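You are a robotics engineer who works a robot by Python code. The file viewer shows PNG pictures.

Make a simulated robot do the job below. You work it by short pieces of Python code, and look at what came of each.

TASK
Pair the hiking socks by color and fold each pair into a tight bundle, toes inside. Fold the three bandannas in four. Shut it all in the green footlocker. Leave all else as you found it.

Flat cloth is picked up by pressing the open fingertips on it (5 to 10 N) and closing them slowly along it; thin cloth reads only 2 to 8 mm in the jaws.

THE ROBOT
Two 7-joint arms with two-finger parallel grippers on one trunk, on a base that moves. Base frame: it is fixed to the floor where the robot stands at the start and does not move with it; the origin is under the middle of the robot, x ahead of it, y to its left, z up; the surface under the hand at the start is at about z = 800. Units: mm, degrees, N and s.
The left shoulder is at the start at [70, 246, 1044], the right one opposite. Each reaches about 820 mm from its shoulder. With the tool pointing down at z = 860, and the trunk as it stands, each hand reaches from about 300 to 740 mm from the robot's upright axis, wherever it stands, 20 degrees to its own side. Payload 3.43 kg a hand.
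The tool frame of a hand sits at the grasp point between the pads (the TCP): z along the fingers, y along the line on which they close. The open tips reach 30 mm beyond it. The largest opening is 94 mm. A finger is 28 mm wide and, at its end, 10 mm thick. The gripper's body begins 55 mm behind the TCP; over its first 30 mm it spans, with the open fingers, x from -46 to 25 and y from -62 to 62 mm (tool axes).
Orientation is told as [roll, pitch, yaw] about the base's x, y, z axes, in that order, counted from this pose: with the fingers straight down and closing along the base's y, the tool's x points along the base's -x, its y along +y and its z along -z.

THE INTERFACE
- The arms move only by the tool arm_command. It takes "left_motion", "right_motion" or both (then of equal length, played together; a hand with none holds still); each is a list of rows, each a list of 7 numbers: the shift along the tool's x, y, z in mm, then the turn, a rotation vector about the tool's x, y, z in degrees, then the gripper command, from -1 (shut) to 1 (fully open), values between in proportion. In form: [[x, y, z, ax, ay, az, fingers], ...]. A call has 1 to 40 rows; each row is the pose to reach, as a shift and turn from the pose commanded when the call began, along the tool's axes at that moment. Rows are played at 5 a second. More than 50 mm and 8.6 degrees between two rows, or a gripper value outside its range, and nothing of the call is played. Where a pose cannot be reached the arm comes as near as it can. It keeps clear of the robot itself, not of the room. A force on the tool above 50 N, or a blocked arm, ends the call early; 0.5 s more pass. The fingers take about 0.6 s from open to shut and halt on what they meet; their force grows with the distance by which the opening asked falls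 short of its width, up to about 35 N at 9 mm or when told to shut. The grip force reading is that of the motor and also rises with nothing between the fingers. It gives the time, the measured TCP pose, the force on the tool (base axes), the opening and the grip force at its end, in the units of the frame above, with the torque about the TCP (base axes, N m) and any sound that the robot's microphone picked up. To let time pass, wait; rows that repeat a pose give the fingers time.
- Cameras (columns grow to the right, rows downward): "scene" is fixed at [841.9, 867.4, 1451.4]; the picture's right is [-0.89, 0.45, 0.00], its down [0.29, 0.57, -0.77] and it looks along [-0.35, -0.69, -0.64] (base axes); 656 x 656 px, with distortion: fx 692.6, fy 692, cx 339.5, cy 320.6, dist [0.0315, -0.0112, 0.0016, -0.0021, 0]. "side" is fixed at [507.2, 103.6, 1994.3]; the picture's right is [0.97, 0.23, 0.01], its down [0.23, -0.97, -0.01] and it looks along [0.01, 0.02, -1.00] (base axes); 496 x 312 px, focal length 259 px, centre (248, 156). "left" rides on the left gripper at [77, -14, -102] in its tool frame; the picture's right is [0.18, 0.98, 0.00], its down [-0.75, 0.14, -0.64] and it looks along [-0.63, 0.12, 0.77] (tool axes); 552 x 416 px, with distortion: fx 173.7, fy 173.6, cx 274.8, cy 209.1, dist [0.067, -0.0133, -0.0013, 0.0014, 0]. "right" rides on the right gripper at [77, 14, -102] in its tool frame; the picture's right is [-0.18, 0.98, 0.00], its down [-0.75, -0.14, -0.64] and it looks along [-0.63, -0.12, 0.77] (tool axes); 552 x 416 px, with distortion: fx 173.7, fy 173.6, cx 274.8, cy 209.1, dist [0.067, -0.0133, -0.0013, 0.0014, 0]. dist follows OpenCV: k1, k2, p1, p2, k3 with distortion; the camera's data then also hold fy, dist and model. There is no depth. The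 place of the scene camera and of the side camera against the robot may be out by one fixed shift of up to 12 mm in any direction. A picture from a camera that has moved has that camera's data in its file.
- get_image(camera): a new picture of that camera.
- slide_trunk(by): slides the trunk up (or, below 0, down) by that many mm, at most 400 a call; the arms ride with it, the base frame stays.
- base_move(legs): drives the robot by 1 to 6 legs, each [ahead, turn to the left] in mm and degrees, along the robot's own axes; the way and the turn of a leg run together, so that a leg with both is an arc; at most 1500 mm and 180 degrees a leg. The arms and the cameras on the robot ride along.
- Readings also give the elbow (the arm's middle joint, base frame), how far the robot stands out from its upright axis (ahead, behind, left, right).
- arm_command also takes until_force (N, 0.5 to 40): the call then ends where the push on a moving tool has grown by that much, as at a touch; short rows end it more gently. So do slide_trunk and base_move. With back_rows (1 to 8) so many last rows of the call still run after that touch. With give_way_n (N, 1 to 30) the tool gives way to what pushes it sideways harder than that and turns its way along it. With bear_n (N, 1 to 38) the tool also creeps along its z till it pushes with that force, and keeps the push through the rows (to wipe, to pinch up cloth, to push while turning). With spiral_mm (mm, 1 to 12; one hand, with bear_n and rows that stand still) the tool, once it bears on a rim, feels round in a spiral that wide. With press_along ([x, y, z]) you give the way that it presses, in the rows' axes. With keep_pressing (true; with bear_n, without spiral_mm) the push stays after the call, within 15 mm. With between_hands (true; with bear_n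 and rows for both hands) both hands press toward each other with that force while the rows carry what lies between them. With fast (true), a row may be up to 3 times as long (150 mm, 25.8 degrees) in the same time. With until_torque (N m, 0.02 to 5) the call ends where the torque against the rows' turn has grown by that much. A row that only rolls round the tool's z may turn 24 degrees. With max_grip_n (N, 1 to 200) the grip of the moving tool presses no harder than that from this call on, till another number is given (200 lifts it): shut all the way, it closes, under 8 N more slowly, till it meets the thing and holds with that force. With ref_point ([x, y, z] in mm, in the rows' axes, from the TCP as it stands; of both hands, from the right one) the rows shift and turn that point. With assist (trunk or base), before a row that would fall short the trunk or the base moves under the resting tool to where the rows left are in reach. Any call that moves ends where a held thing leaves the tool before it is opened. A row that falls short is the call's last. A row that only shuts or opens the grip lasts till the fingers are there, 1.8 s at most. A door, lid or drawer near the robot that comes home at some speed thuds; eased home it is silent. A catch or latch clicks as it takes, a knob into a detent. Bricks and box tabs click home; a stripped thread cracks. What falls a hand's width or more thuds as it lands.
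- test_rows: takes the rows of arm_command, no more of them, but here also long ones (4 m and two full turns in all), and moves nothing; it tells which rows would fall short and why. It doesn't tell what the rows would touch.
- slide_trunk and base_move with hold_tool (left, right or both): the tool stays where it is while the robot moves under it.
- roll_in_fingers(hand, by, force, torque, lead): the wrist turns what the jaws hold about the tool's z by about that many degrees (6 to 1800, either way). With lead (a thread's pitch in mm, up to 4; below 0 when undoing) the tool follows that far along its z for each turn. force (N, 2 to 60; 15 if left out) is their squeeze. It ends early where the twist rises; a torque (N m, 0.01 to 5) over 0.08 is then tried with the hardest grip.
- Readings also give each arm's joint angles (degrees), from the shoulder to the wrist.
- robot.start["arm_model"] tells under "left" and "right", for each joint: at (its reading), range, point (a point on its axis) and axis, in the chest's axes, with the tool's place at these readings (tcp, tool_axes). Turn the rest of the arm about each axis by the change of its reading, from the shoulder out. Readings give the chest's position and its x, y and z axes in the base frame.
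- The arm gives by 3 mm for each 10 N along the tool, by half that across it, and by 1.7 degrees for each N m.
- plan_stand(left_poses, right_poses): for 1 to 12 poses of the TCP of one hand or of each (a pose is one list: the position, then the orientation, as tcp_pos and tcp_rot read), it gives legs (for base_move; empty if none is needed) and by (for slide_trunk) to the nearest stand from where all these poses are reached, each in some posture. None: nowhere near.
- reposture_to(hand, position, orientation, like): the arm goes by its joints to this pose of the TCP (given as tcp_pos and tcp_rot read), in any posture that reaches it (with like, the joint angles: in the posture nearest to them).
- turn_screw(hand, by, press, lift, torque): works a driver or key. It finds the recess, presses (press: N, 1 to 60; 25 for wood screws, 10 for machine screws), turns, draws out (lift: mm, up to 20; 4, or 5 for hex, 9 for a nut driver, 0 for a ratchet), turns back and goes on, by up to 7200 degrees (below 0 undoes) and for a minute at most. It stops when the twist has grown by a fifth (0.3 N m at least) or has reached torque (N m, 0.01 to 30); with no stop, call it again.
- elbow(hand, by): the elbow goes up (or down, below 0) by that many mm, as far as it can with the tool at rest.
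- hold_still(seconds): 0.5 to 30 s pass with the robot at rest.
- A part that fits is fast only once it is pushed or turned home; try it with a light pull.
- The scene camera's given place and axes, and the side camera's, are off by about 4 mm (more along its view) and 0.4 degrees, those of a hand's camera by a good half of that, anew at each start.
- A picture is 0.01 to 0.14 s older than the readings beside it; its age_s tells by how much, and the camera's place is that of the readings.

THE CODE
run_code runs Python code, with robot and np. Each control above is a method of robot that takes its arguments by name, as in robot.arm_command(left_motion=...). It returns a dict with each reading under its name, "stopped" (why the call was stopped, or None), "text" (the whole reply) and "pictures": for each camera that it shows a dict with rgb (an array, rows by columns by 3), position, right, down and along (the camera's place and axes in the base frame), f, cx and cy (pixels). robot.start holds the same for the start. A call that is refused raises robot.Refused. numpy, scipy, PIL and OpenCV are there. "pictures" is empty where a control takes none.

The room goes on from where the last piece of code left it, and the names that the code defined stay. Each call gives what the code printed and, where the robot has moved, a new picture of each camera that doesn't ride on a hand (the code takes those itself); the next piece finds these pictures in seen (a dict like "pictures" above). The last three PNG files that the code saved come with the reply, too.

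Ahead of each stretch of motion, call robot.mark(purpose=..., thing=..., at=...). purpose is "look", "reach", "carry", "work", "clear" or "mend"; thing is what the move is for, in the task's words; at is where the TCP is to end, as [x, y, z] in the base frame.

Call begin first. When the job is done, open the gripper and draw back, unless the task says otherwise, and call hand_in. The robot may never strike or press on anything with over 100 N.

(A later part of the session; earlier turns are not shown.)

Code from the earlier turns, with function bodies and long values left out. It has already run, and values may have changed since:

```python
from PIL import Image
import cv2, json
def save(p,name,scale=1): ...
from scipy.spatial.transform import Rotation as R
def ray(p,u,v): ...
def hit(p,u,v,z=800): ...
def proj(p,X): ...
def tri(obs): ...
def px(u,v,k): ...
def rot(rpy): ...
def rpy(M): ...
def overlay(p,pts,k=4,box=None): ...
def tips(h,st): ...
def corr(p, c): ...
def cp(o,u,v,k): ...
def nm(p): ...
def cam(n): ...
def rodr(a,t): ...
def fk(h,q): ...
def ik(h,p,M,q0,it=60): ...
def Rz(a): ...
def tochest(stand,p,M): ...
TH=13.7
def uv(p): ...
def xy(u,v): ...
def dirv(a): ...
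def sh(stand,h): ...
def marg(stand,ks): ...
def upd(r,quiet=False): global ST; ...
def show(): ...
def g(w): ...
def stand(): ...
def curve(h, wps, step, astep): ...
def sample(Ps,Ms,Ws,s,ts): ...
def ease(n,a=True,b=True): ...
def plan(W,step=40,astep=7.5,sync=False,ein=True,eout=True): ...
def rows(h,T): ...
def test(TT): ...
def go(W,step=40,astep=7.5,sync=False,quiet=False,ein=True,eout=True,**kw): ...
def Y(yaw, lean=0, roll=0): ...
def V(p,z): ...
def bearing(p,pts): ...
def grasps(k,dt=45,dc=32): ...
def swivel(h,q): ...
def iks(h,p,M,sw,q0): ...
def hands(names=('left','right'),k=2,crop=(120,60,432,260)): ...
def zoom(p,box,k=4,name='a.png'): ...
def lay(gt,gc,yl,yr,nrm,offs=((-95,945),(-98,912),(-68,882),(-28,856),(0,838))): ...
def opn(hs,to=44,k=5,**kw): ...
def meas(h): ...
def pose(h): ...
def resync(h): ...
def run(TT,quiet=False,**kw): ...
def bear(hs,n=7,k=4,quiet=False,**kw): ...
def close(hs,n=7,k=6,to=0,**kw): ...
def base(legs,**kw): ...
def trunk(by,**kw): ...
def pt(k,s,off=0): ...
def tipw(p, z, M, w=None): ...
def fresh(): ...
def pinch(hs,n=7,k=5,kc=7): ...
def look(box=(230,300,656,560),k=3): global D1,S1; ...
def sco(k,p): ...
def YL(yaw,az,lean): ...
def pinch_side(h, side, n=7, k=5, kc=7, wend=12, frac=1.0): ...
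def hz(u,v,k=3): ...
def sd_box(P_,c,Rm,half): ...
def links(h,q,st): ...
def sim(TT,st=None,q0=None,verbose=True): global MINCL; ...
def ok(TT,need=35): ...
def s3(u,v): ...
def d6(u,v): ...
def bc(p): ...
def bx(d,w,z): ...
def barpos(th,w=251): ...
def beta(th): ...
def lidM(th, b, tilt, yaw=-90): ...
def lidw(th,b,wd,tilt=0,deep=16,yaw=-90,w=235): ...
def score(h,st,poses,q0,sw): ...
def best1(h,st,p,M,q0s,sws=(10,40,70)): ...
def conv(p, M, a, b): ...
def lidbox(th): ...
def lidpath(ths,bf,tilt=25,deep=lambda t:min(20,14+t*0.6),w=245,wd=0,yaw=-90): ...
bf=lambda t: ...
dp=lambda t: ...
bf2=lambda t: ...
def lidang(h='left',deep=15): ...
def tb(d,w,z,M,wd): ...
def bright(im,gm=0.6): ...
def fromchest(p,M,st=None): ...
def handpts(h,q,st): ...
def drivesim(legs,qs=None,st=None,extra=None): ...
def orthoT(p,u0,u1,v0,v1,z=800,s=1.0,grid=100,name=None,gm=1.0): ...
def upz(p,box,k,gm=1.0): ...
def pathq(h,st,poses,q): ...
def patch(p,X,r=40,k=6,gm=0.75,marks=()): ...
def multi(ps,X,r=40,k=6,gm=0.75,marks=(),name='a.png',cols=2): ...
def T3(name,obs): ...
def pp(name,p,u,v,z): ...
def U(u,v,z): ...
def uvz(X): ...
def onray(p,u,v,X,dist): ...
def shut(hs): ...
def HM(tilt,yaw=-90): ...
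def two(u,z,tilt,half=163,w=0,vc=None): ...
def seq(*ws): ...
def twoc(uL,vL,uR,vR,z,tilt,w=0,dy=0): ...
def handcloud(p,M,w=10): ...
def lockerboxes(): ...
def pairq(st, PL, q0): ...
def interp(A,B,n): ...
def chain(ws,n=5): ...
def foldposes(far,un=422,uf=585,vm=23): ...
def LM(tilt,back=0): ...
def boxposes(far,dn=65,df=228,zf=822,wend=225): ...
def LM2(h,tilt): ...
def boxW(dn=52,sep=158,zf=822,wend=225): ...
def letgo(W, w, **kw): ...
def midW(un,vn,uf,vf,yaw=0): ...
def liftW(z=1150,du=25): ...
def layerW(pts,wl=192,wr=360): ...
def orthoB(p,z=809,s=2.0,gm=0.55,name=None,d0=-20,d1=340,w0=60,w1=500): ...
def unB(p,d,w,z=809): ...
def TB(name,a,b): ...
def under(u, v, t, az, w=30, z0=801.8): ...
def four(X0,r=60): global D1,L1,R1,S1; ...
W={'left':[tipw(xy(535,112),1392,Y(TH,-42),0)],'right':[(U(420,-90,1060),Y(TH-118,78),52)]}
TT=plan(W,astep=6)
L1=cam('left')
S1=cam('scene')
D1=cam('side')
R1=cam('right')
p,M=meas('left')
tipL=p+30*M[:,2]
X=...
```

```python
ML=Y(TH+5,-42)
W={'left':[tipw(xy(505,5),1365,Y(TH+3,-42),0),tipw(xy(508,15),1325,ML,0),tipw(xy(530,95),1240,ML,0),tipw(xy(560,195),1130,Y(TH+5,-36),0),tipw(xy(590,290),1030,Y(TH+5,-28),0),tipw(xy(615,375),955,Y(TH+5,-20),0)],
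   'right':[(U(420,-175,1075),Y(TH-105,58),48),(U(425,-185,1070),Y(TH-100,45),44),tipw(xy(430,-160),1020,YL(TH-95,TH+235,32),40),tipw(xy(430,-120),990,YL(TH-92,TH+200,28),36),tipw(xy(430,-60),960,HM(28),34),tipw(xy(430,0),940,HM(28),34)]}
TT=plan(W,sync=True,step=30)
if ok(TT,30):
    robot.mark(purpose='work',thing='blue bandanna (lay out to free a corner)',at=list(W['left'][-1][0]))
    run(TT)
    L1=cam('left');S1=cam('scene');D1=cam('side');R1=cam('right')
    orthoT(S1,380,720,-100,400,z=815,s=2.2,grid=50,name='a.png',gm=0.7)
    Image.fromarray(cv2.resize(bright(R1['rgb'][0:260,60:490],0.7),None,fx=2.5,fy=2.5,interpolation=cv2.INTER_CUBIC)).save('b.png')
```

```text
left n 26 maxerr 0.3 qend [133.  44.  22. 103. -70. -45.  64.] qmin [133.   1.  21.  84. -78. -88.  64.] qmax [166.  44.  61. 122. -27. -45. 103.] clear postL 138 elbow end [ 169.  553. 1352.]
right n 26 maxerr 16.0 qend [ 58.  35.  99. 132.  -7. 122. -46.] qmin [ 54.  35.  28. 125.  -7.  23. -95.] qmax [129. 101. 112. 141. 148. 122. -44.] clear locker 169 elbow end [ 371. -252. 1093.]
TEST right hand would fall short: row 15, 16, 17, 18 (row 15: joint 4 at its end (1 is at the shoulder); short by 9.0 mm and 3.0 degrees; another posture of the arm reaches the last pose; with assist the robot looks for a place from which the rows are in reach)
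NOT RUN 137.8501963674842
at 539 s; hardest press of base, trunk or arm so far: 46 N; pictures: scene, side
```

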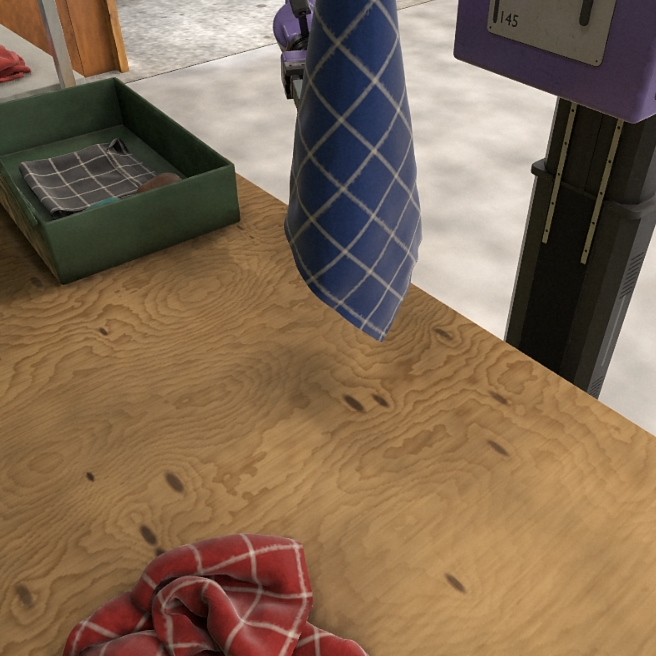

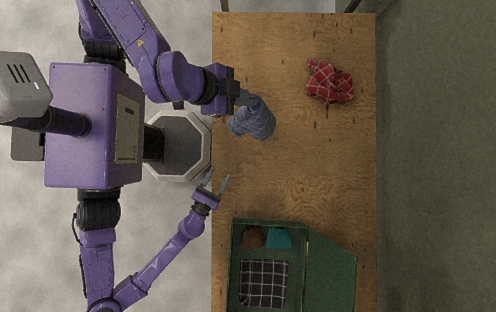

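```python
W['right']=[(U(430,-170,1075),Y(TH-108,62),48),(U(438,-185,1072),Y(TH-102,52),44),tipw(xy(450,-165),1035,Y(TH-96,42),40),tipw(xy(455,-130),1005,Y(TH-92,34),36),tipw(xy(455,-70),975,Y(TH-90,28),34),tipw(xy(455,0),950,Y(TH-90,24),34)]
TT=plan(W,sync=True,step=30)
if ok(TT,30):
    robot.mark(purpose='work',thing='blue bandanna (lay out to free a corner)',at=list(W['left'][-1][0]))
    run(TT)
    L1=cam('left');S1=cam('scene');D1=cam('side');R1=cam('right')
    orthoT(S1,380,720,-100,400,z=815,s=2.2,grid=50,name='a.png',gm=0.7)
    Image.fromarray(cv2.resize(bright(R1['rgb'][0:260,60:490],0.7),None,fx=2.5,fy=2.5,interpolation=cv2.INTER_CUBIC)).save('b.png')
```

```text
left n 25 maxerr 0.3 qend [133.  44.  21. 103. -70. -45.  64.] qmin [133.   1.  21.  84. -78. -88.  64.] qmax [166.  44.  61. 122. -27. -45. 103.] clear postL 138 elbow end [ 169.  553. 1352.]
right n 25 maxerr 0.5 qend [112.  40.  54. 116.  97.  49. -44.] qmin [112.  40.  26. 116.  97.  22. -96.] qmax [130. 100.  54. 137. 150.  70. -44.] clear locker 172 elbow end [ 386. -272. 1296.]
TEST every row is in reach
t 544.9 stopped: None base [13.1, 74.5, 11.4] chest [13.4, 74.7, 1223.4]
  left [499.1, 507.5, 982.5] [0.0, -19.9, 18.7] F [-0.3, 0.8, 0.2] w 1.8 gf 35.3 q [124.7, 54.0, 35.8, 102.6, -76.8, -57.2, 67.9] el [151.0, 582.0, 1309.0]
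  right [445.2, 96.2, 977.2] [0.1, 24.1, -76.2] F [0.2, 0.0, 0.1] w 34.2 gf 0.0 q [112.2, 39.6, 53.6, 116.1, 97.7, 48.7, -44.2] el [386.0, -271.0, 1297.0]
  > left joints allow a turn about the tool's z of: [240.0, -210.0]
  > right joints allow a turn about the tool's z of: [250.0, -120.0]
  > hardest press of base, trunk or arm so far: 46 N
  > stops so far: 1
at 545 s; hardest press of base, trunk or arm so far: 46 N; pictures: scene, side, a.png, b.png
```

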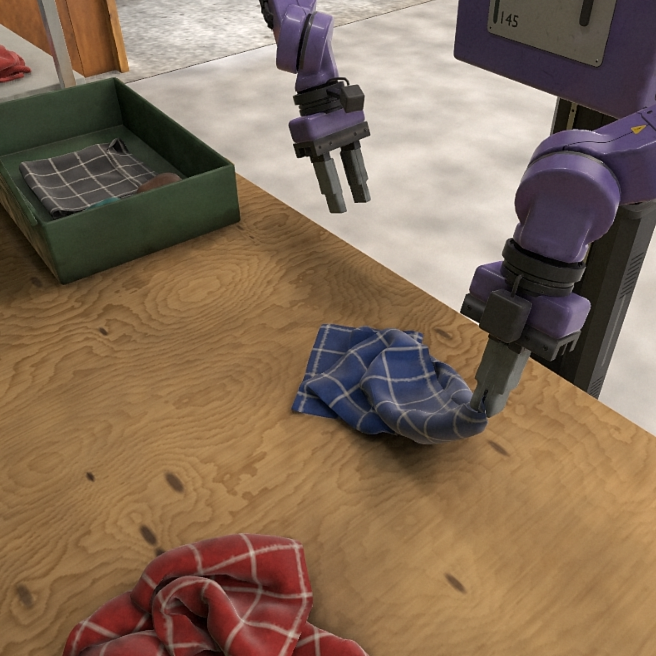

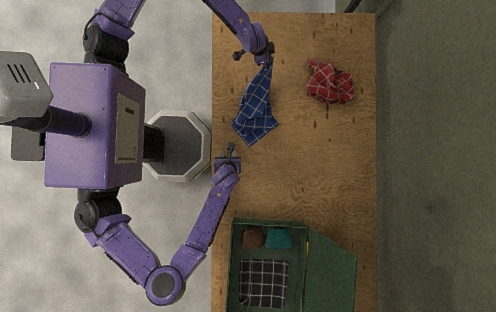

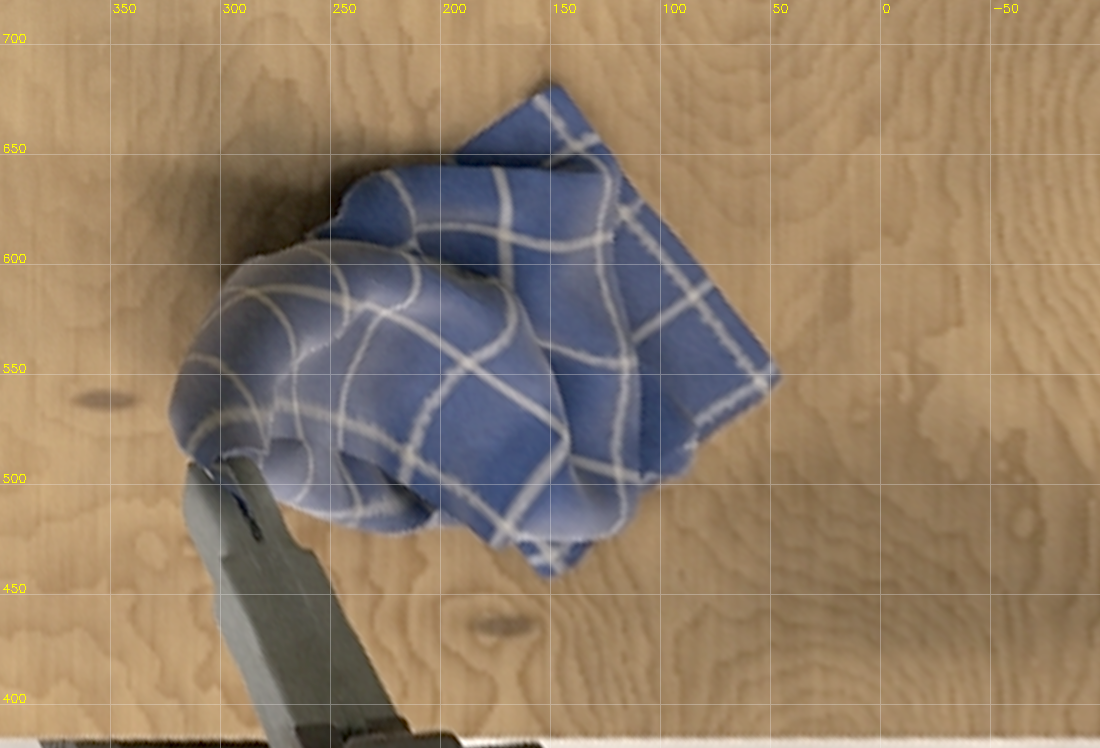

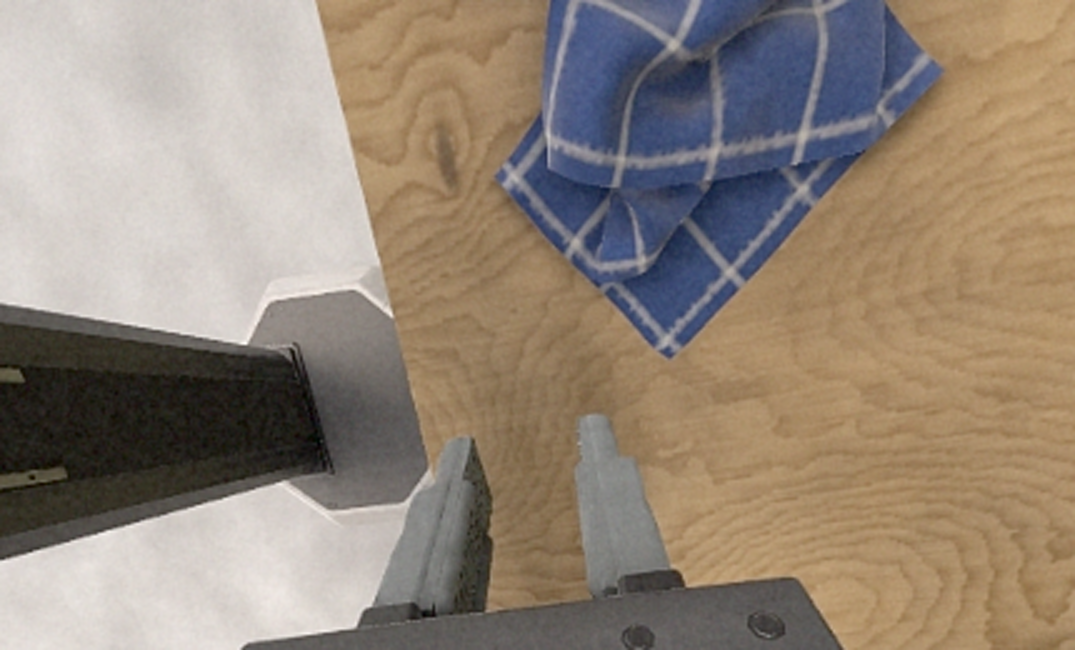

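```python
X0=U(500,135,825)
Image.fromarray(np.hstack([patch(R1,X0,r=60,k=6,gm=0.7),patch(S1,X0,r=45,k=8,gm=0.7)])).save('a.png')
Image.fromarray(cv2.resize(bright(L1['rgb'][0:260,0:430],0.7),None,fx=2.5,fy=2.5,interpolation=cv2.INTER_CUBIC)).save('b.png')
```

```text
at 545 s; hardest press of base, trunk or arm so far: 46 N; pictures: a.png, b.png
```

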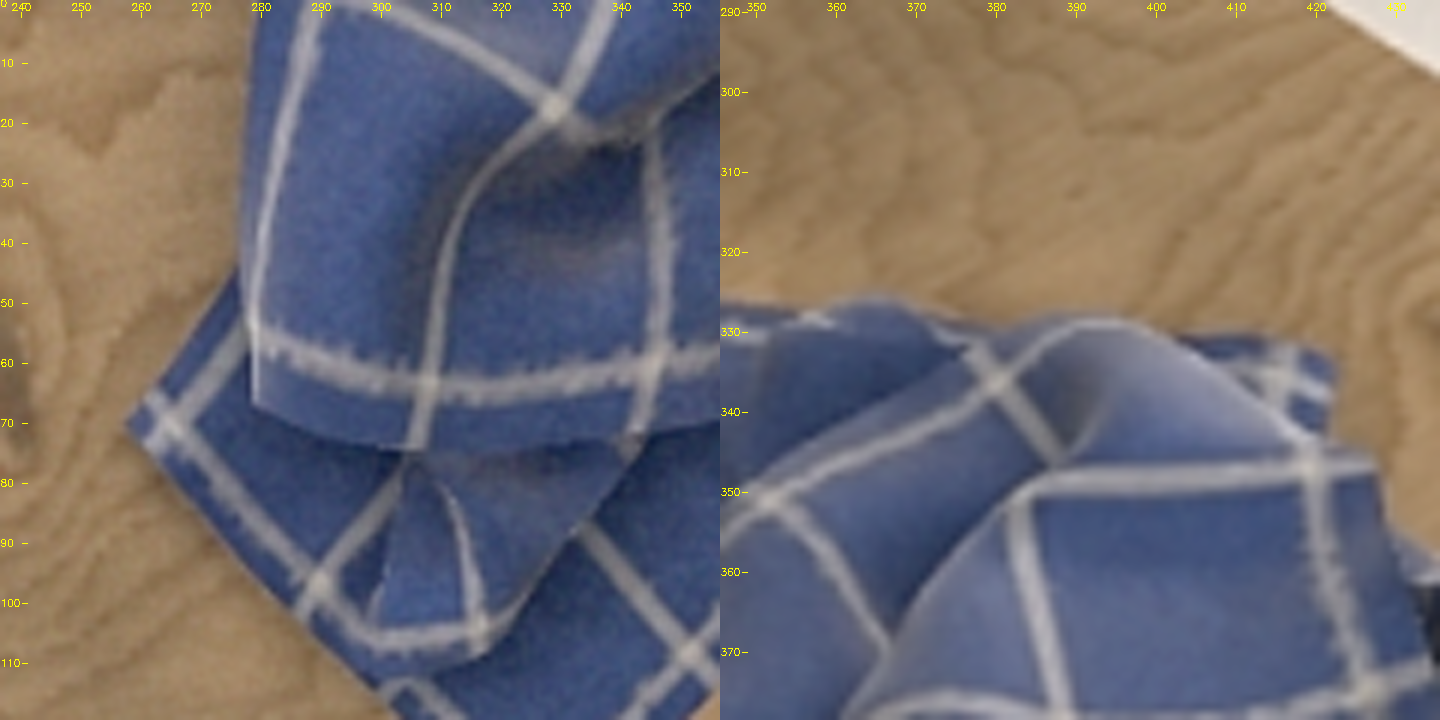

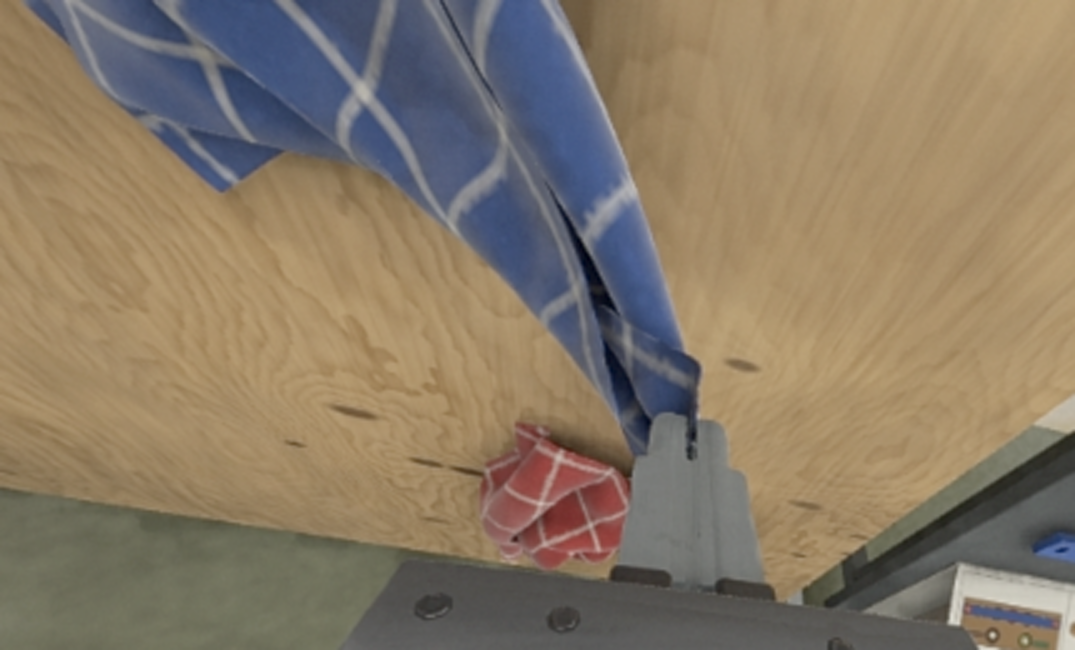

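```python
A=T3('A (next on bottom edge)',[(R1,308,63),(S1,380,336)]);A2=T3('A2',[(R1,345,60),(S1,350.5,351)]);I_=T3('inner',[(R1,329,17.5),(S1,383,350)])
B=hit(S1,419.5,346.5,830)
for z in(820,830,840,850): X=hit(S1,419.5,346.5,z);print('B',z,uvz(X),round(np.linalg.norm(X-I_)),np.round(proj(R1,X)))
for X in onray(R1,278.5,55,A,47): print('corner cross',uvz(X),np.round(proj(S1,X)))
for X in onray(R1,278.5,67,A,48): print('tip',uvz(X),np.round(proj(S1,X)))
T3('low tip',[(R1,257.5,70),(S1,422.5,333)])
```

```text
A (next on bottom edge) uv [514. 128.] z 826.6 [1.2, 1.2]
A2 uv [560. 122.] z 822.7 [2.1, 2.1]
inner uv [539. 160.] z 837.5 [1.0, 1.0]
B 820 [484. 173. 820.] 59 [281.  28.]
B 830 [493. 181. 830.] 51 [286.  12.]
B 840 [501. 188. 840.] 47 [293.  -7.]
B 850 [510. 195. 850.] 47 [301. -28.]
corner cross [477. 132. 855.] [403. 309.]
corner cross [478. 153. 809.] [412. 343.]
tip [475. 122. 854.] [399. 306.]
tip [476. 143. 801.] [407. 343.]
low tip uv [446. 144.] z 804.3 [0.5, 0.5]
at 545 s; hardest press of base, trunk or arm so far: 46 N; pictures: none, as the robot has not moved
```

```python
def under2(u,v,t,az,lean,w=34,z0=805.5):
    M=R.from_rotvec(np.radians(t)*np.r_[dirv(TH+az+270),0]).as_matrix()@Y(TH+az-90,lean)
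    n=M[:,1]*np.sign(M[2,1])
    c=U(u,v,z0+10*n[2]+14*abs(M[2,0]))+n*w/2
    return (c-30*M[:,2],M,w)
for az,lean,t in((0,12,42),(-10,12,42),(-10,20,45),(-20,20,45),(-15,10,38)):
    W={'right':[tipw(xy(445,110),885,under2(0,0,t-12,az,lean)[1],34),under2(462,170,t,az,lean,z0=818),under2(476,169,t,az,lean),under2(503,166,t,az,lean)]}
    TT=plan(W,step=18);print(az,lean,t);sim(TT)
```

```text
0 12 42
right n 17 maxerr 0.4 qend [ 97. -14.  42.  93.  21.  59.  31.] qmin [ 97. -16.  42.  93.  20.  40. -38.] qmax [117.  38.  52. 123.  94.  66.  34.] clear table 90 elbow end [ 384.  -12. 1237.]
-10 12 42
right n 17 maxerr 0.4 qend [ 97. -18.  43.  89.  27.  66.  33.] qmin [ 97. -20.  43.  89.  26.  41. -37.] qmax [118.  38.  52. 123.  94.  72.  39.] clear table 90 elbow end [ 373.    7. 1234.]
-10 20 45
right n 17 maxerr 0.4 qend [ 94. -12.  43.  94.  11.  67.  38.] qmin [ 94. -14.  43.  94.   9.  38. -37.] qmax [117.  38.  52. 126.  94.  74.  39.] clear table 83 elbow end [ 389.  -21. 1221.]
-20 20 45
right n 17 maxerr 0.3 qend [ 95. -18.  43.  90.  18.  73.  40.] qmin [ 95. -20.  43.  90.  18.  39. -36.] qmax [118.  38.  52. 126.  93.  79.  45.] clear table 83 elbow end [ 374.    5. 1223.]
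-15 10 38
right n 17 maxerr 0.4 qend [ 96. -18.  45.  85.  36.  68.  28.] qmin [ 96. -20.  45.  85.  34.  43. -37.] qmax [118.  37.  52. 121.  94.  72.  37.] clear table 95 elbow end [ 372.    9. 1229.]
at 545 s; hardest press of base, trunk or arm so far: 46 N; pictures: none, as the robot has not moved
```

```python
az,lean,t=-10,16,43
W={'right':[tipw(xy(445,105),885,under2(0,0,t-12,az,lean)[1],34),under2(458,170,t,az,lean,z0=815)]}
TT=plan(W,step=26)
if ok(TT):
    robot.mark(purpose='reach',thing='second corner of the blue bandanna',at=list(W['right'][-1][0]))
    run(TT)
    Rq=R1;R1=cam('right');S1=cam('scene')
    X0=U(485,160,818)
    Image.fromarray(np.hstack([patch(R1,X0,r=80,k=5,gm=0.7,marks=[U(476,143,803),U(497,185,835),U(514,128,827)]),patch(Rq,X0,r=50,k=8,gm=0.7)])).save('a.png')
```

```text
right n 11 maxerr 0.3 qend [ 99. -18.  44.  99.  19.  72.  40.] qmin [ 99. -18.  44.  99.  19.  40. -34.] qmax [117.  37.  52. 124.  92.  72.  40.] clear table 97 elbow end [ 372.    8. 1246.]
TEST every row is in reach
t 547.6 stopped: None base [13.1, 74.5, 11.4] chest [13.4, 74.9, 1223.1]
  left [498.8, 507.4, 982.3] [0.0, -19.9, 18.7] F [-0.5, 0.6, 0.0] w 1.8 gf 34.9 q [123.9, 54.6, 37.0, 102.6, -77.2, -58.1, 68.3] el [150.0, 583.0, 1305.0]
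  right [397.8, 265.3, 857.4] [44.3, 11.7, -75.5] F [-0.5, -0.5, 0.8] w 34.2 gf 0.0 q [94.3, -13.5, 47.2, 99.1, 14.1, 76.9, 32.8] el [385.0, -11.0, 1224.0]
  > right joints allow a turn about the tool's z of: [220.0, -40.0]
  > hardest press of base, trunk or arm so far: 46 N
  > stops so far: 1
at 548 s; hardest press of base, trunk or arm so far: 46 N; pictures: scene, side, a.png
```

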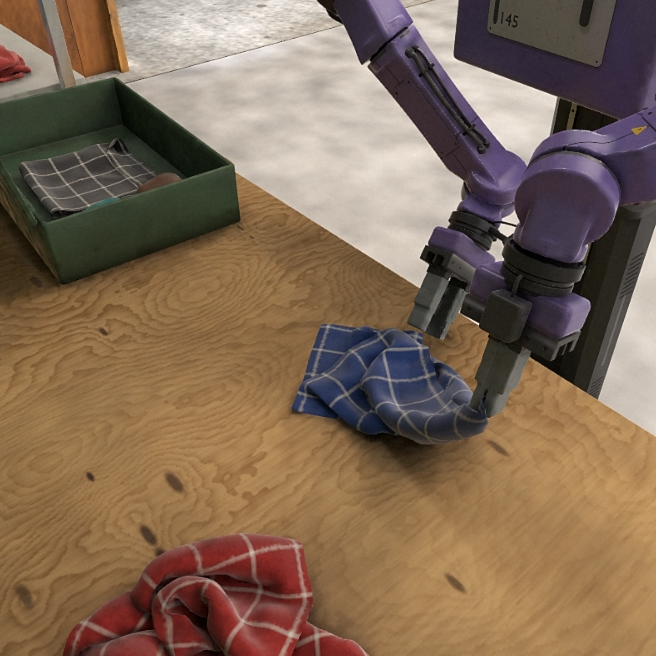

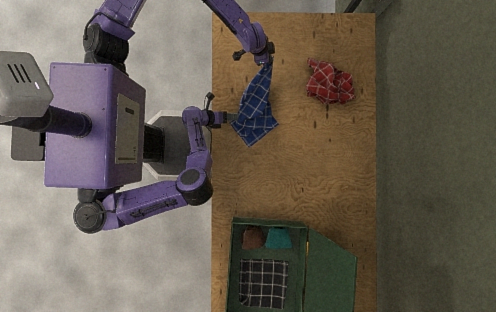

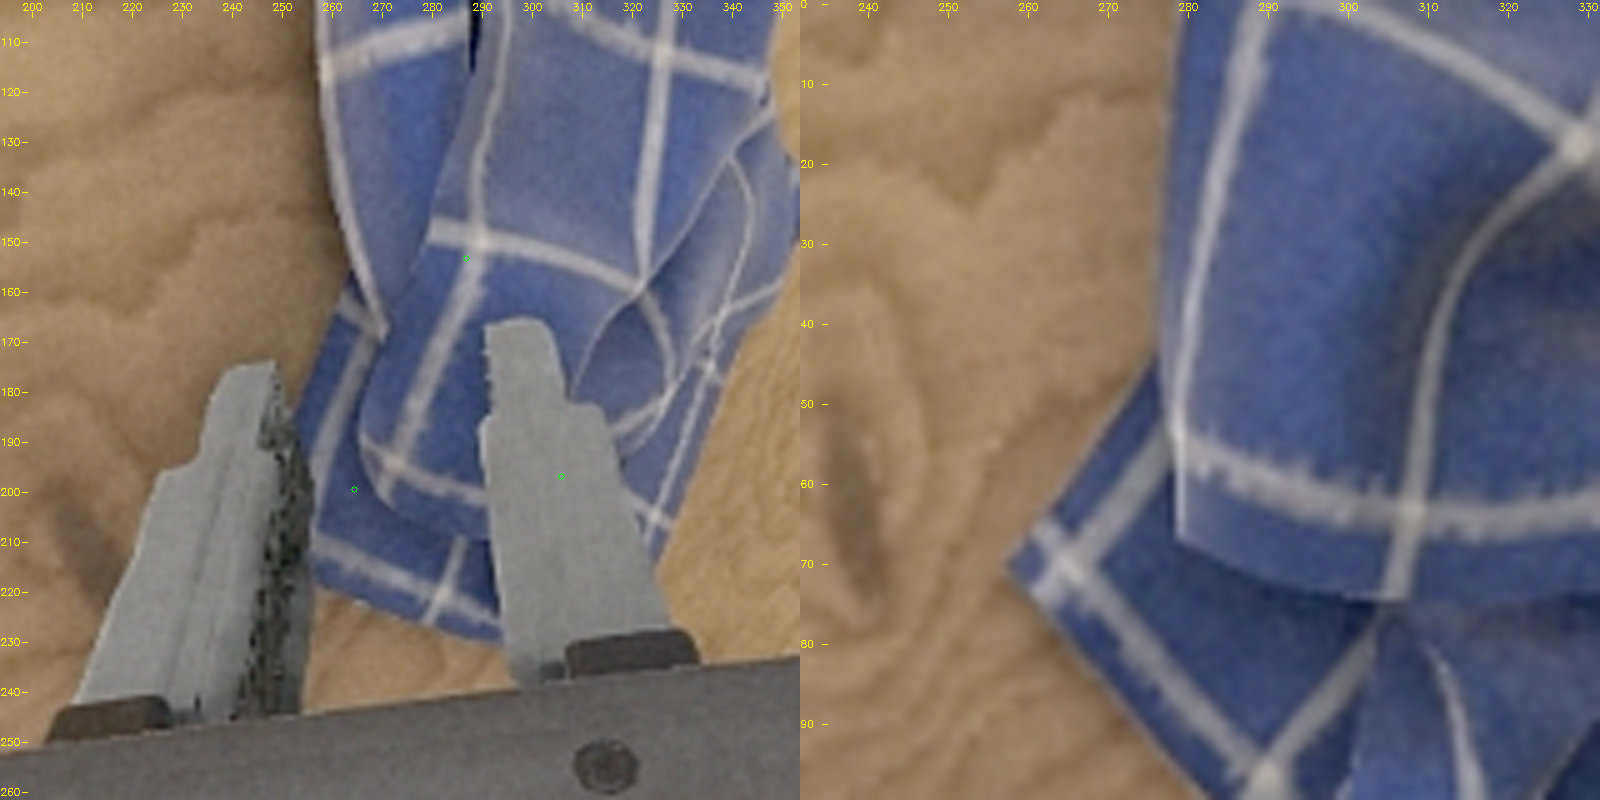

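```python
T3('corner cross',[(R1,272,193),(Rq,278.5,55)]);T3('B',[(R1,290,150),(S1,419.5,346.5)]);T3('B edge',[(R1,279.5,147.5),(S1,427.5,346)]);T3('line end',[(R1,271.5,202),(Rq,279,67)])
for X in onray(R1,266,188,tri([(R1,272,193),(Rq,278.5,55)])[0],10): print(uvz(X))
for z in(805,815,825): print('pleat low',z,uvz(hit(R1,269,168,z)),uvz(hit(R1,259,116,z)))
```

```text
corner cross uv [478. 151.] z 816.2 [1.2, 1.2]
B uv [499. 187.] z 837.8 [0.3, 0.3]
B edge uv [490. 192.] z 836.6 [0.6, 0.6]
line end uv [477. 140.] z 811.6 [1.0, 1.0]
[475. 160. 817.]
[480. 156. 808.]
pleat low 805 [494. 172. 805.] [503. 219. 805.]
pleat low 815 [487. 175. 815.] [495. 219. 815.]
pleat low 825 [480. 178. 825.] [488. 220. 825.]
at 548 s; hardest press of base, trunk or arm so far: 46 N; pictures: none, as the robot has not moved
```

```python
W={'right':[under2(464,163,t,az,lean,w=38,z0=804),under2(491,158,t,az,lean,w=38,z0=804)]}
TT=plan(W,step=11)
if ok(TT):
    run(TT)
    R1=cam('right');S1=cam('scene')
    X0=U(490,160,820)
    Image.fromarray(np.hstack([patch(R1,X0,r=70,k=5,gm=0.7),patch(S1,X0,r=50,k=7,gm=0.7)])).save('a.png')
```

```text
right n 6 maxerr 0.1 qend [ 93. -10.  46.  95.  14.  71.  32.] qmin [ 93. -13.  46.  95.  13.  71.  32.] qmax [ 94. -10.  47.  99.  14.  76.  33.] clear table 87 elbow end [ 392.  -26. 1216.]
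TEST every row is in reach
t 549.1 stopped: None base [13.1, 74.5, 11.4] chest [13.4, 74.8, 1223.0]
  left [498.9, 507.3, 982.5] [0.0, -19.9, 18.7] F [-0.3, 0.7, 0.2] w 1.8 gf 34.9 q [123.9, 54.6, 37.0, 102.6, -77.2, -58.1, 68.3] el [150.0, 583.0, 1305.0]
  right [434.5, 261.4, 847.6] [44.2, 11.6, -75.4] F [-1.4, 0.5, 0.2] w 37.1 gf 0.1 q [92.7, -10.5, 46.0, 95.0, 14.2, 71.2, 31.8] el [392.0, -25.0, 1216.0]
  > right joints allow a turn about the tool's z of: [230.0, -50.0]
  > hardest press of base, trunk or arm so far: 46 N
  > stops so far: 1
at 549 s; hardest press of base, trunk or arm so far: 46 N; pictures: scene, side, a.png
```

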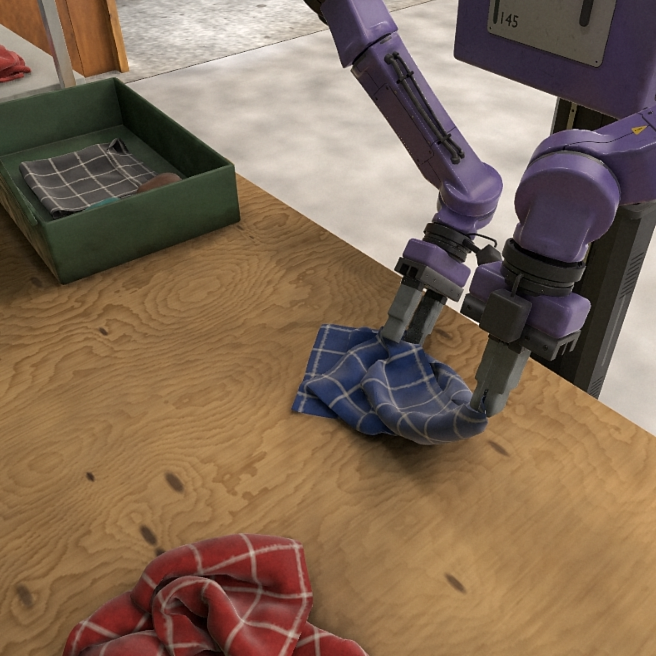

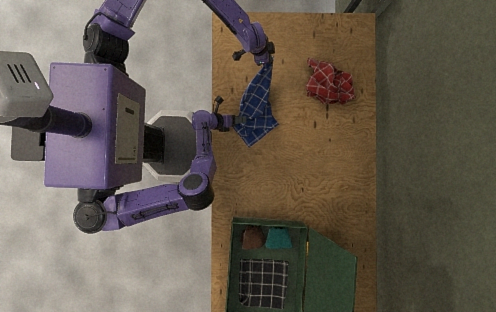

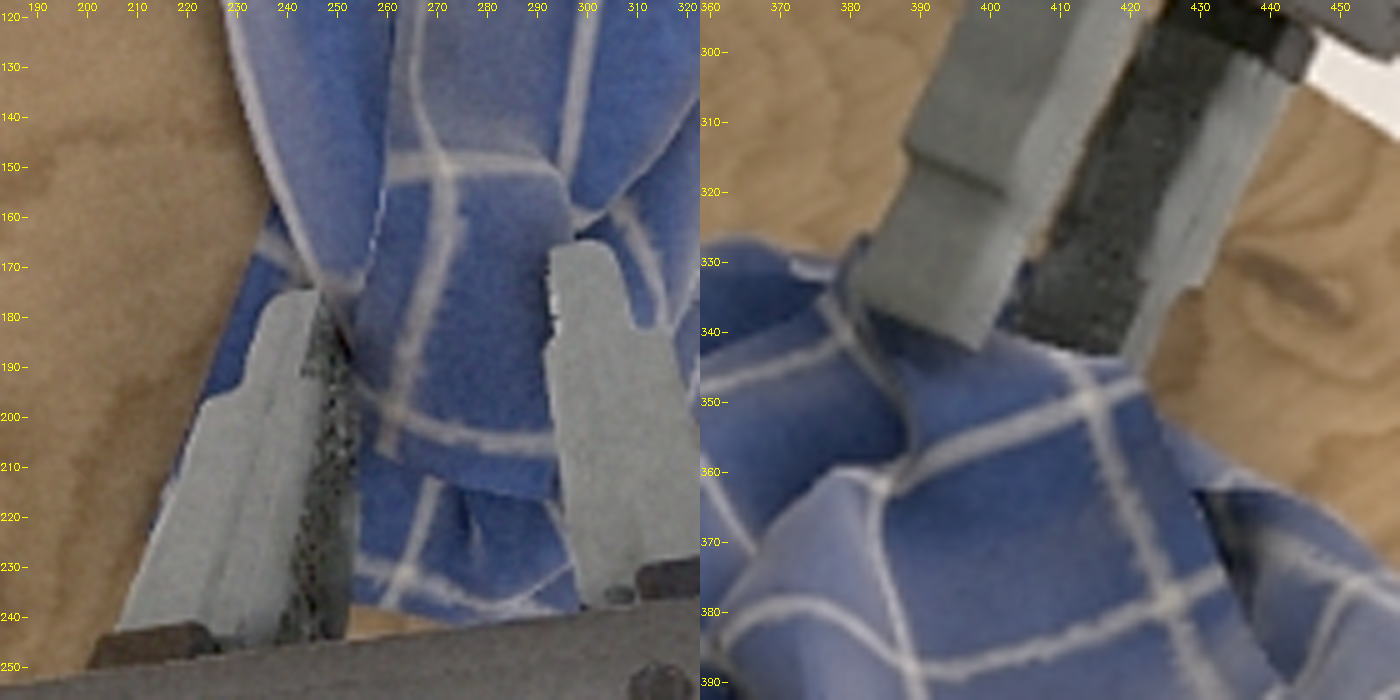

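```python
TT=plan({'right':[under2(491,158,30,az,lean,w=38,z0=804)]},step=11,astep=6)
run(TT,quiet=True);shut(['right'])
p,M=pose('right')
TT=plan({'right':[(p+V(xy(-8,-10),55),M,0)]},step=18);run(TT)
R1=cam('right');S1=cam('scene')
X0=meas('right')[0]+30*meas('right')[1][:,2]
Image.fromarray(np.hstack([patch(R1,X0,r=70,k=5,gm=0.7),patch(S1,X0,r=70,k=5,gm=0.7)])).save('a.png')
```

```text
t 551.4 [('right', 2.2, 35.1)] None
t 552.8 stopped: None base [13.1, 74.5, 11.4] chest [13.3, 74.8, 1223.0]
  left [498.9, 507.3, 982.5] [0.0, -19.9, 18.7] F [-0.1, 0.5, 0.1] w 1.8 gf 35.1 q [123.9, 54.6, 37.0, 102.6, -77.2, -58.1, 68.3] el [150.0, 583.0, 1305.0]
  right [436.3, 250.2, 901.7] [30.8, 13.9, -78.2] F [-0.9, 0.4, -0.7] w 2.2 gf 34.8 q [99.8, 0.5, 54.9, 102.2, 34.6, 61.7, 20.1] el [409.0, -75.0, 1256.0]
  > right joints allow a turn about the tool's z of: [240.0, -100.0]
  > hardest press of base, trunk or arm so far: 46 N
  > stops so far: 1
at 553 s; hardest press of base, trunk or arm so far: 46 N; pictures: scene, side, a.png
```

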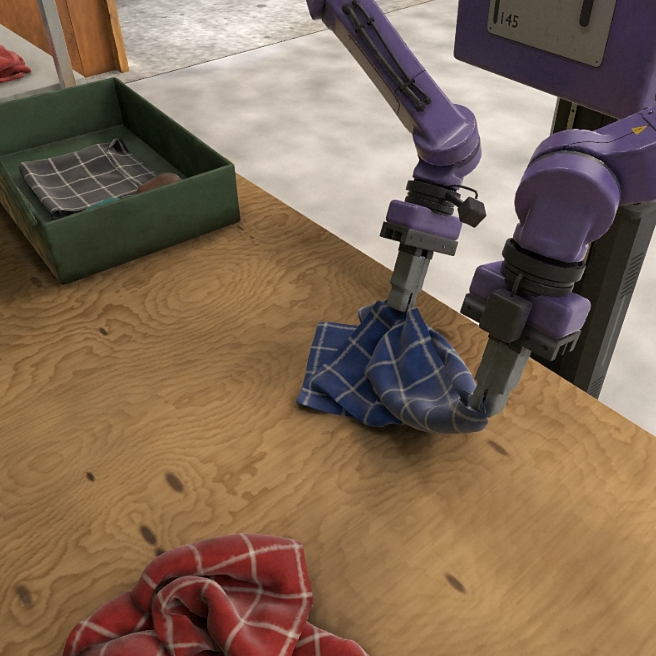

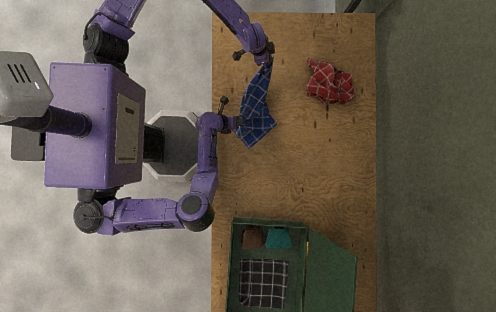

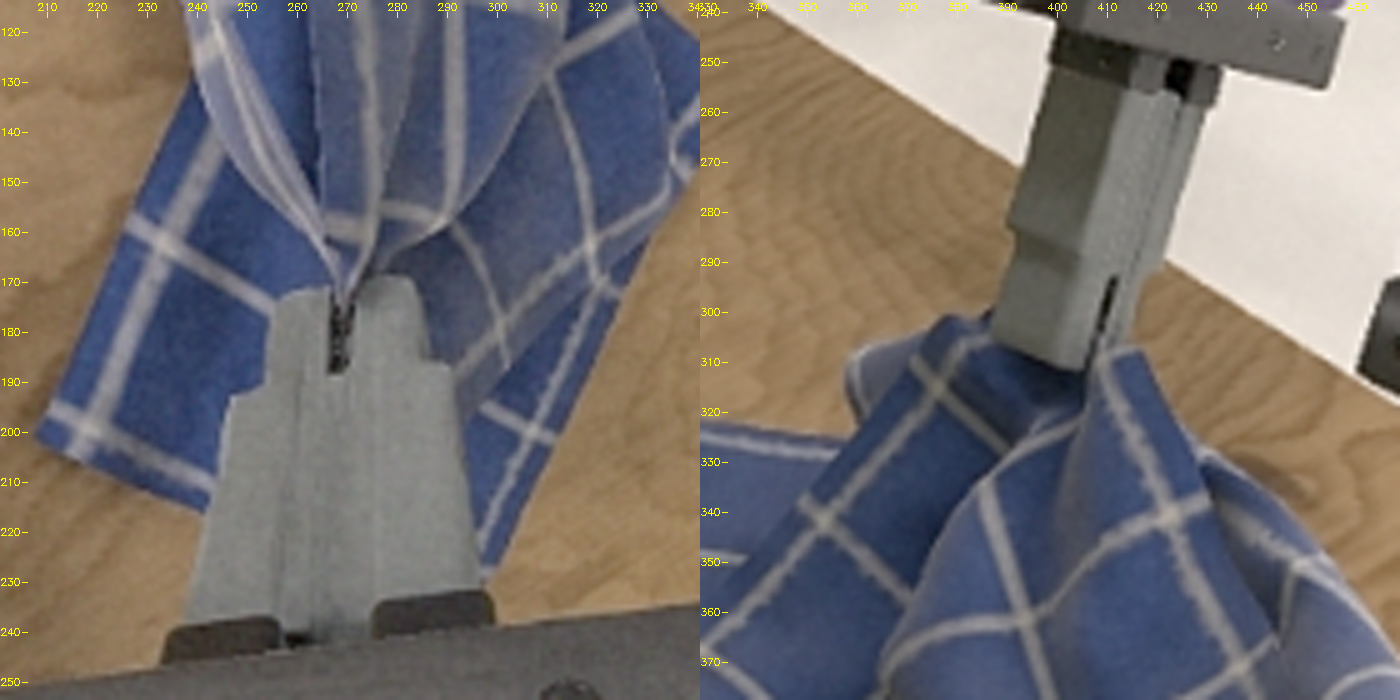

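```python
VC=70
W={'left':[tipw(xy(580,350),1070,Y(TH-35,-15),0),tipw(xy(530,290),1170,Y(TH-70,-8),0),two(490,1235,10,160)['left']],
   'right':[tipw(xy(495,100),1000,YL(TH-95,TH+205,28),0),tipw(xy(490,0),1140,YL(TH-92,TH+200,20),0),two(490,1235,10,160)['right']]}
TT=plan(W,sync=True,step=32)
tp={h:T[0]+30*T[1][:,:,2] for h,T in TT.items()};print(np.linalg.norm(tp['left']-tp['right'],axis=1).round(0))
if ok(TT):
    robot.mark(purpose='work',thing='blue bandanna (spread)',at=list(W['right'][-1][0]))
    run(TT)
    L1=cam('left');R1=cam('right');S1=cam('scene');D1=cam('side')
    Image.fromarray(np.hstack([cv2.resize(bright(p['rgb'][0:240,130:410],0.7),None,fx=2.5,fy=2.5,interpolation=cv2.INTER_CUBIC) for p in(L1,R1)])).save('a.png')
    Image.fromarray(bright(zoom(S1,(200,0,560,400),3,None),0.7)).save('z.png')
```

```text
[269. 269. 270. 270. 271. 273. 275. 278. 281. 285. 290. 295. 300. 306. 313. 318. 320.]
left n 17 maxerr 0.3 qend [ 147.   45.   62.  107.  -23. -109.    1.] qmin [ 125.   45.   38.  102.  -75. -109.    1.] qmax [147.  62.  62. 107. -22. -59.  63.] clear postL 118 elbow end [ 126.  539. 1403.]
right n 17 maxerr 0.4 qend [145.  38.  63. 103.  91. 105. -70.] qmin [101.   1.  56. 103.  36.  61. -70.] qmax [145.  38.  68. 117.  91. 105.  19.] clear table 167 elbow end [ 309. -278. 1416.]
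TEST every row is in reach
t 557.2 stopped: None base [13.1, 74.5, 11.4] chest [13.5, 74.6, 1223.1]
  left [416.8, 338.8, 1264.4] [10.0, -0.1, -76.3] F [0.5, -0.5, -0.4] w 1.8 gf 35.3 q [147.8, 45.1, 61.7, 107.4, -22.7, -108.3, 0.6] el [125.0, 539.0, 1404.0]
  right [492.0, 27.4, 1264.6] [9.8, 0.2, -76.5] F [0.0, 1.3, -0.6] w 2.2 gf 35.0 q [144.6, 38.4, 64.1, 102.9, 90.8, 105.4, -69.7] el [310.0, -279.0, 1414.0]
  > left joints allow a turn about the tool's z of: [220.0, -190.0]
  > right joints allow a turn about the tool's z of: [240.0, -100.0]
  > hardest press of base, trunk or arm so far: 46 N
  > stops so far: 1
at 558 s; hardest press of base, trunk or arm so far: 46 N; pictures: scene, side, a.png, z.png
```

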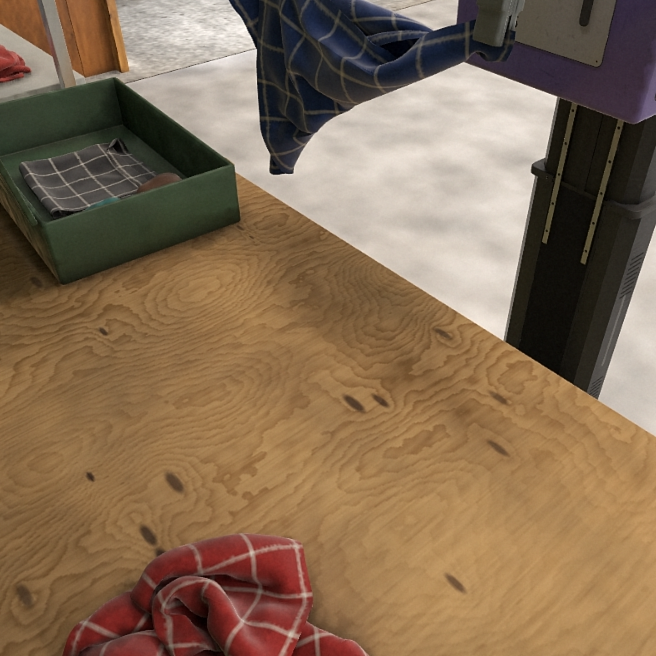

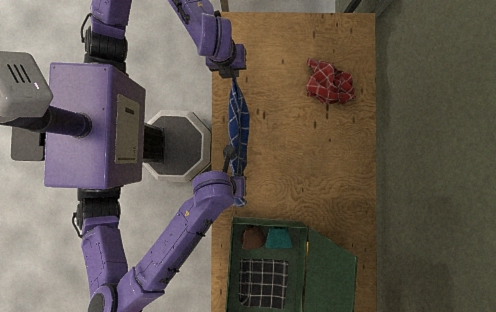

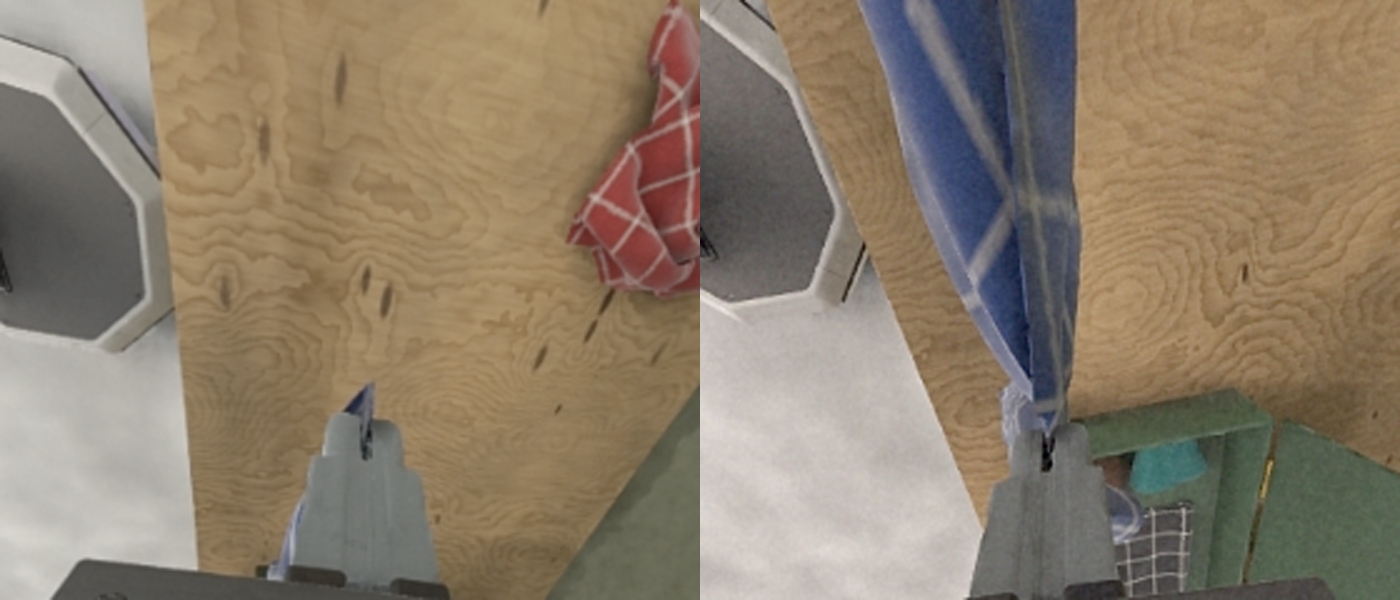

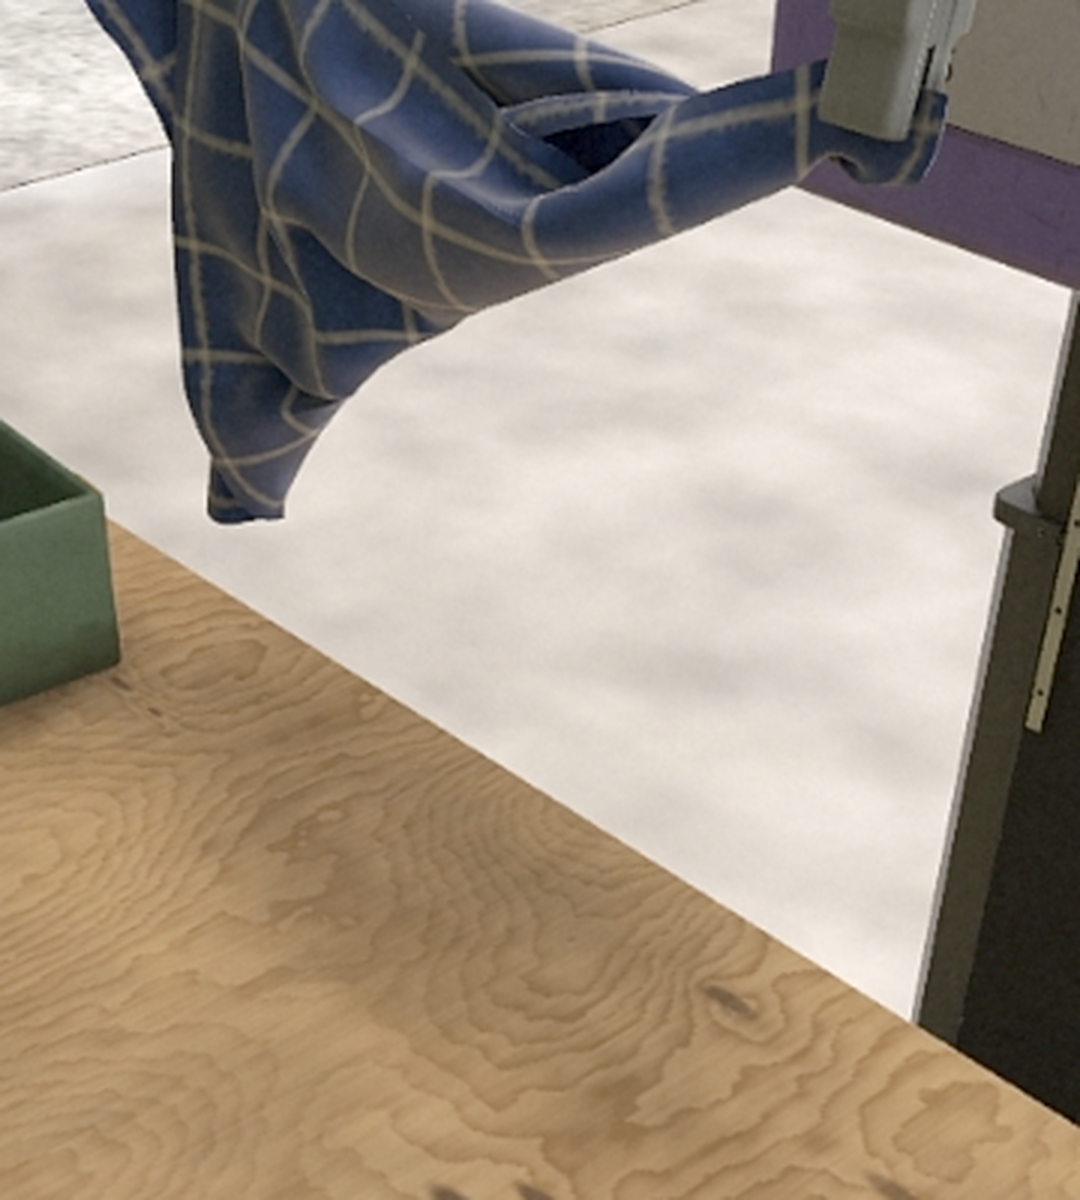

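```python
p,M=pose('right')
TT=plan({'right':[(p+V(xy(0,-45),0),M,0)]},step=6)
robot.mark(purpose='mend',thing='blue bandanna',at=list(TT['right'][0][-1]))
r=run(TT,max_grip_n=3,until_force=9)
L1=cam('left');R1=cam('right');S1=cam('scene');D1=cam('side')
Image.fromarray(np.hstack([cv2.resize(bright(p['rgb'][0:240,130:410],0.7),None,fx=2.5,fy=2.5,interpolation=cv2.INTER_CUBIC) for p in(L1,R1)])).save('a.png')
Image.fromarray(bright(zoom(S1,(200,0,560,400),3,None),0.7)).save('z.png')
```

```text
t 560.1 stopped: None base [13.1, 74.5, 11.4] chest [13.5, 74.6, 1223.2]
  left [416.8, 338.6, 1264.2] [10.0, -0.1, -76.3] F [0.6, -1.8, -0.1] w 1.8 gf 35.5 q [147.8, 45.1, 61.7, 107.4, -22.7, -108.2, 0.6] el [125.0, 539.0, 1404.0]
  right [502.7, -15.5, 1264.4] [9.9, 0.0, -76.4] F [-0.9, 3.1, 0.0] w 2.2 gf 3.8 q [147.1, 44.4, 60.6, 104.6, 88.4, 107.3, -75.3] el [298.0, -307.0, 1404.0]
  > right joints allow a turn about the tool's z of: [250.0, -90.0]
  > hardest press of base, trunk or arm so far: 46 N
  > stops so far: 1
at 560 s; hardest press of base, trunk or arm so far: 46 N; pictures: scene, side, a.png, z.png
```

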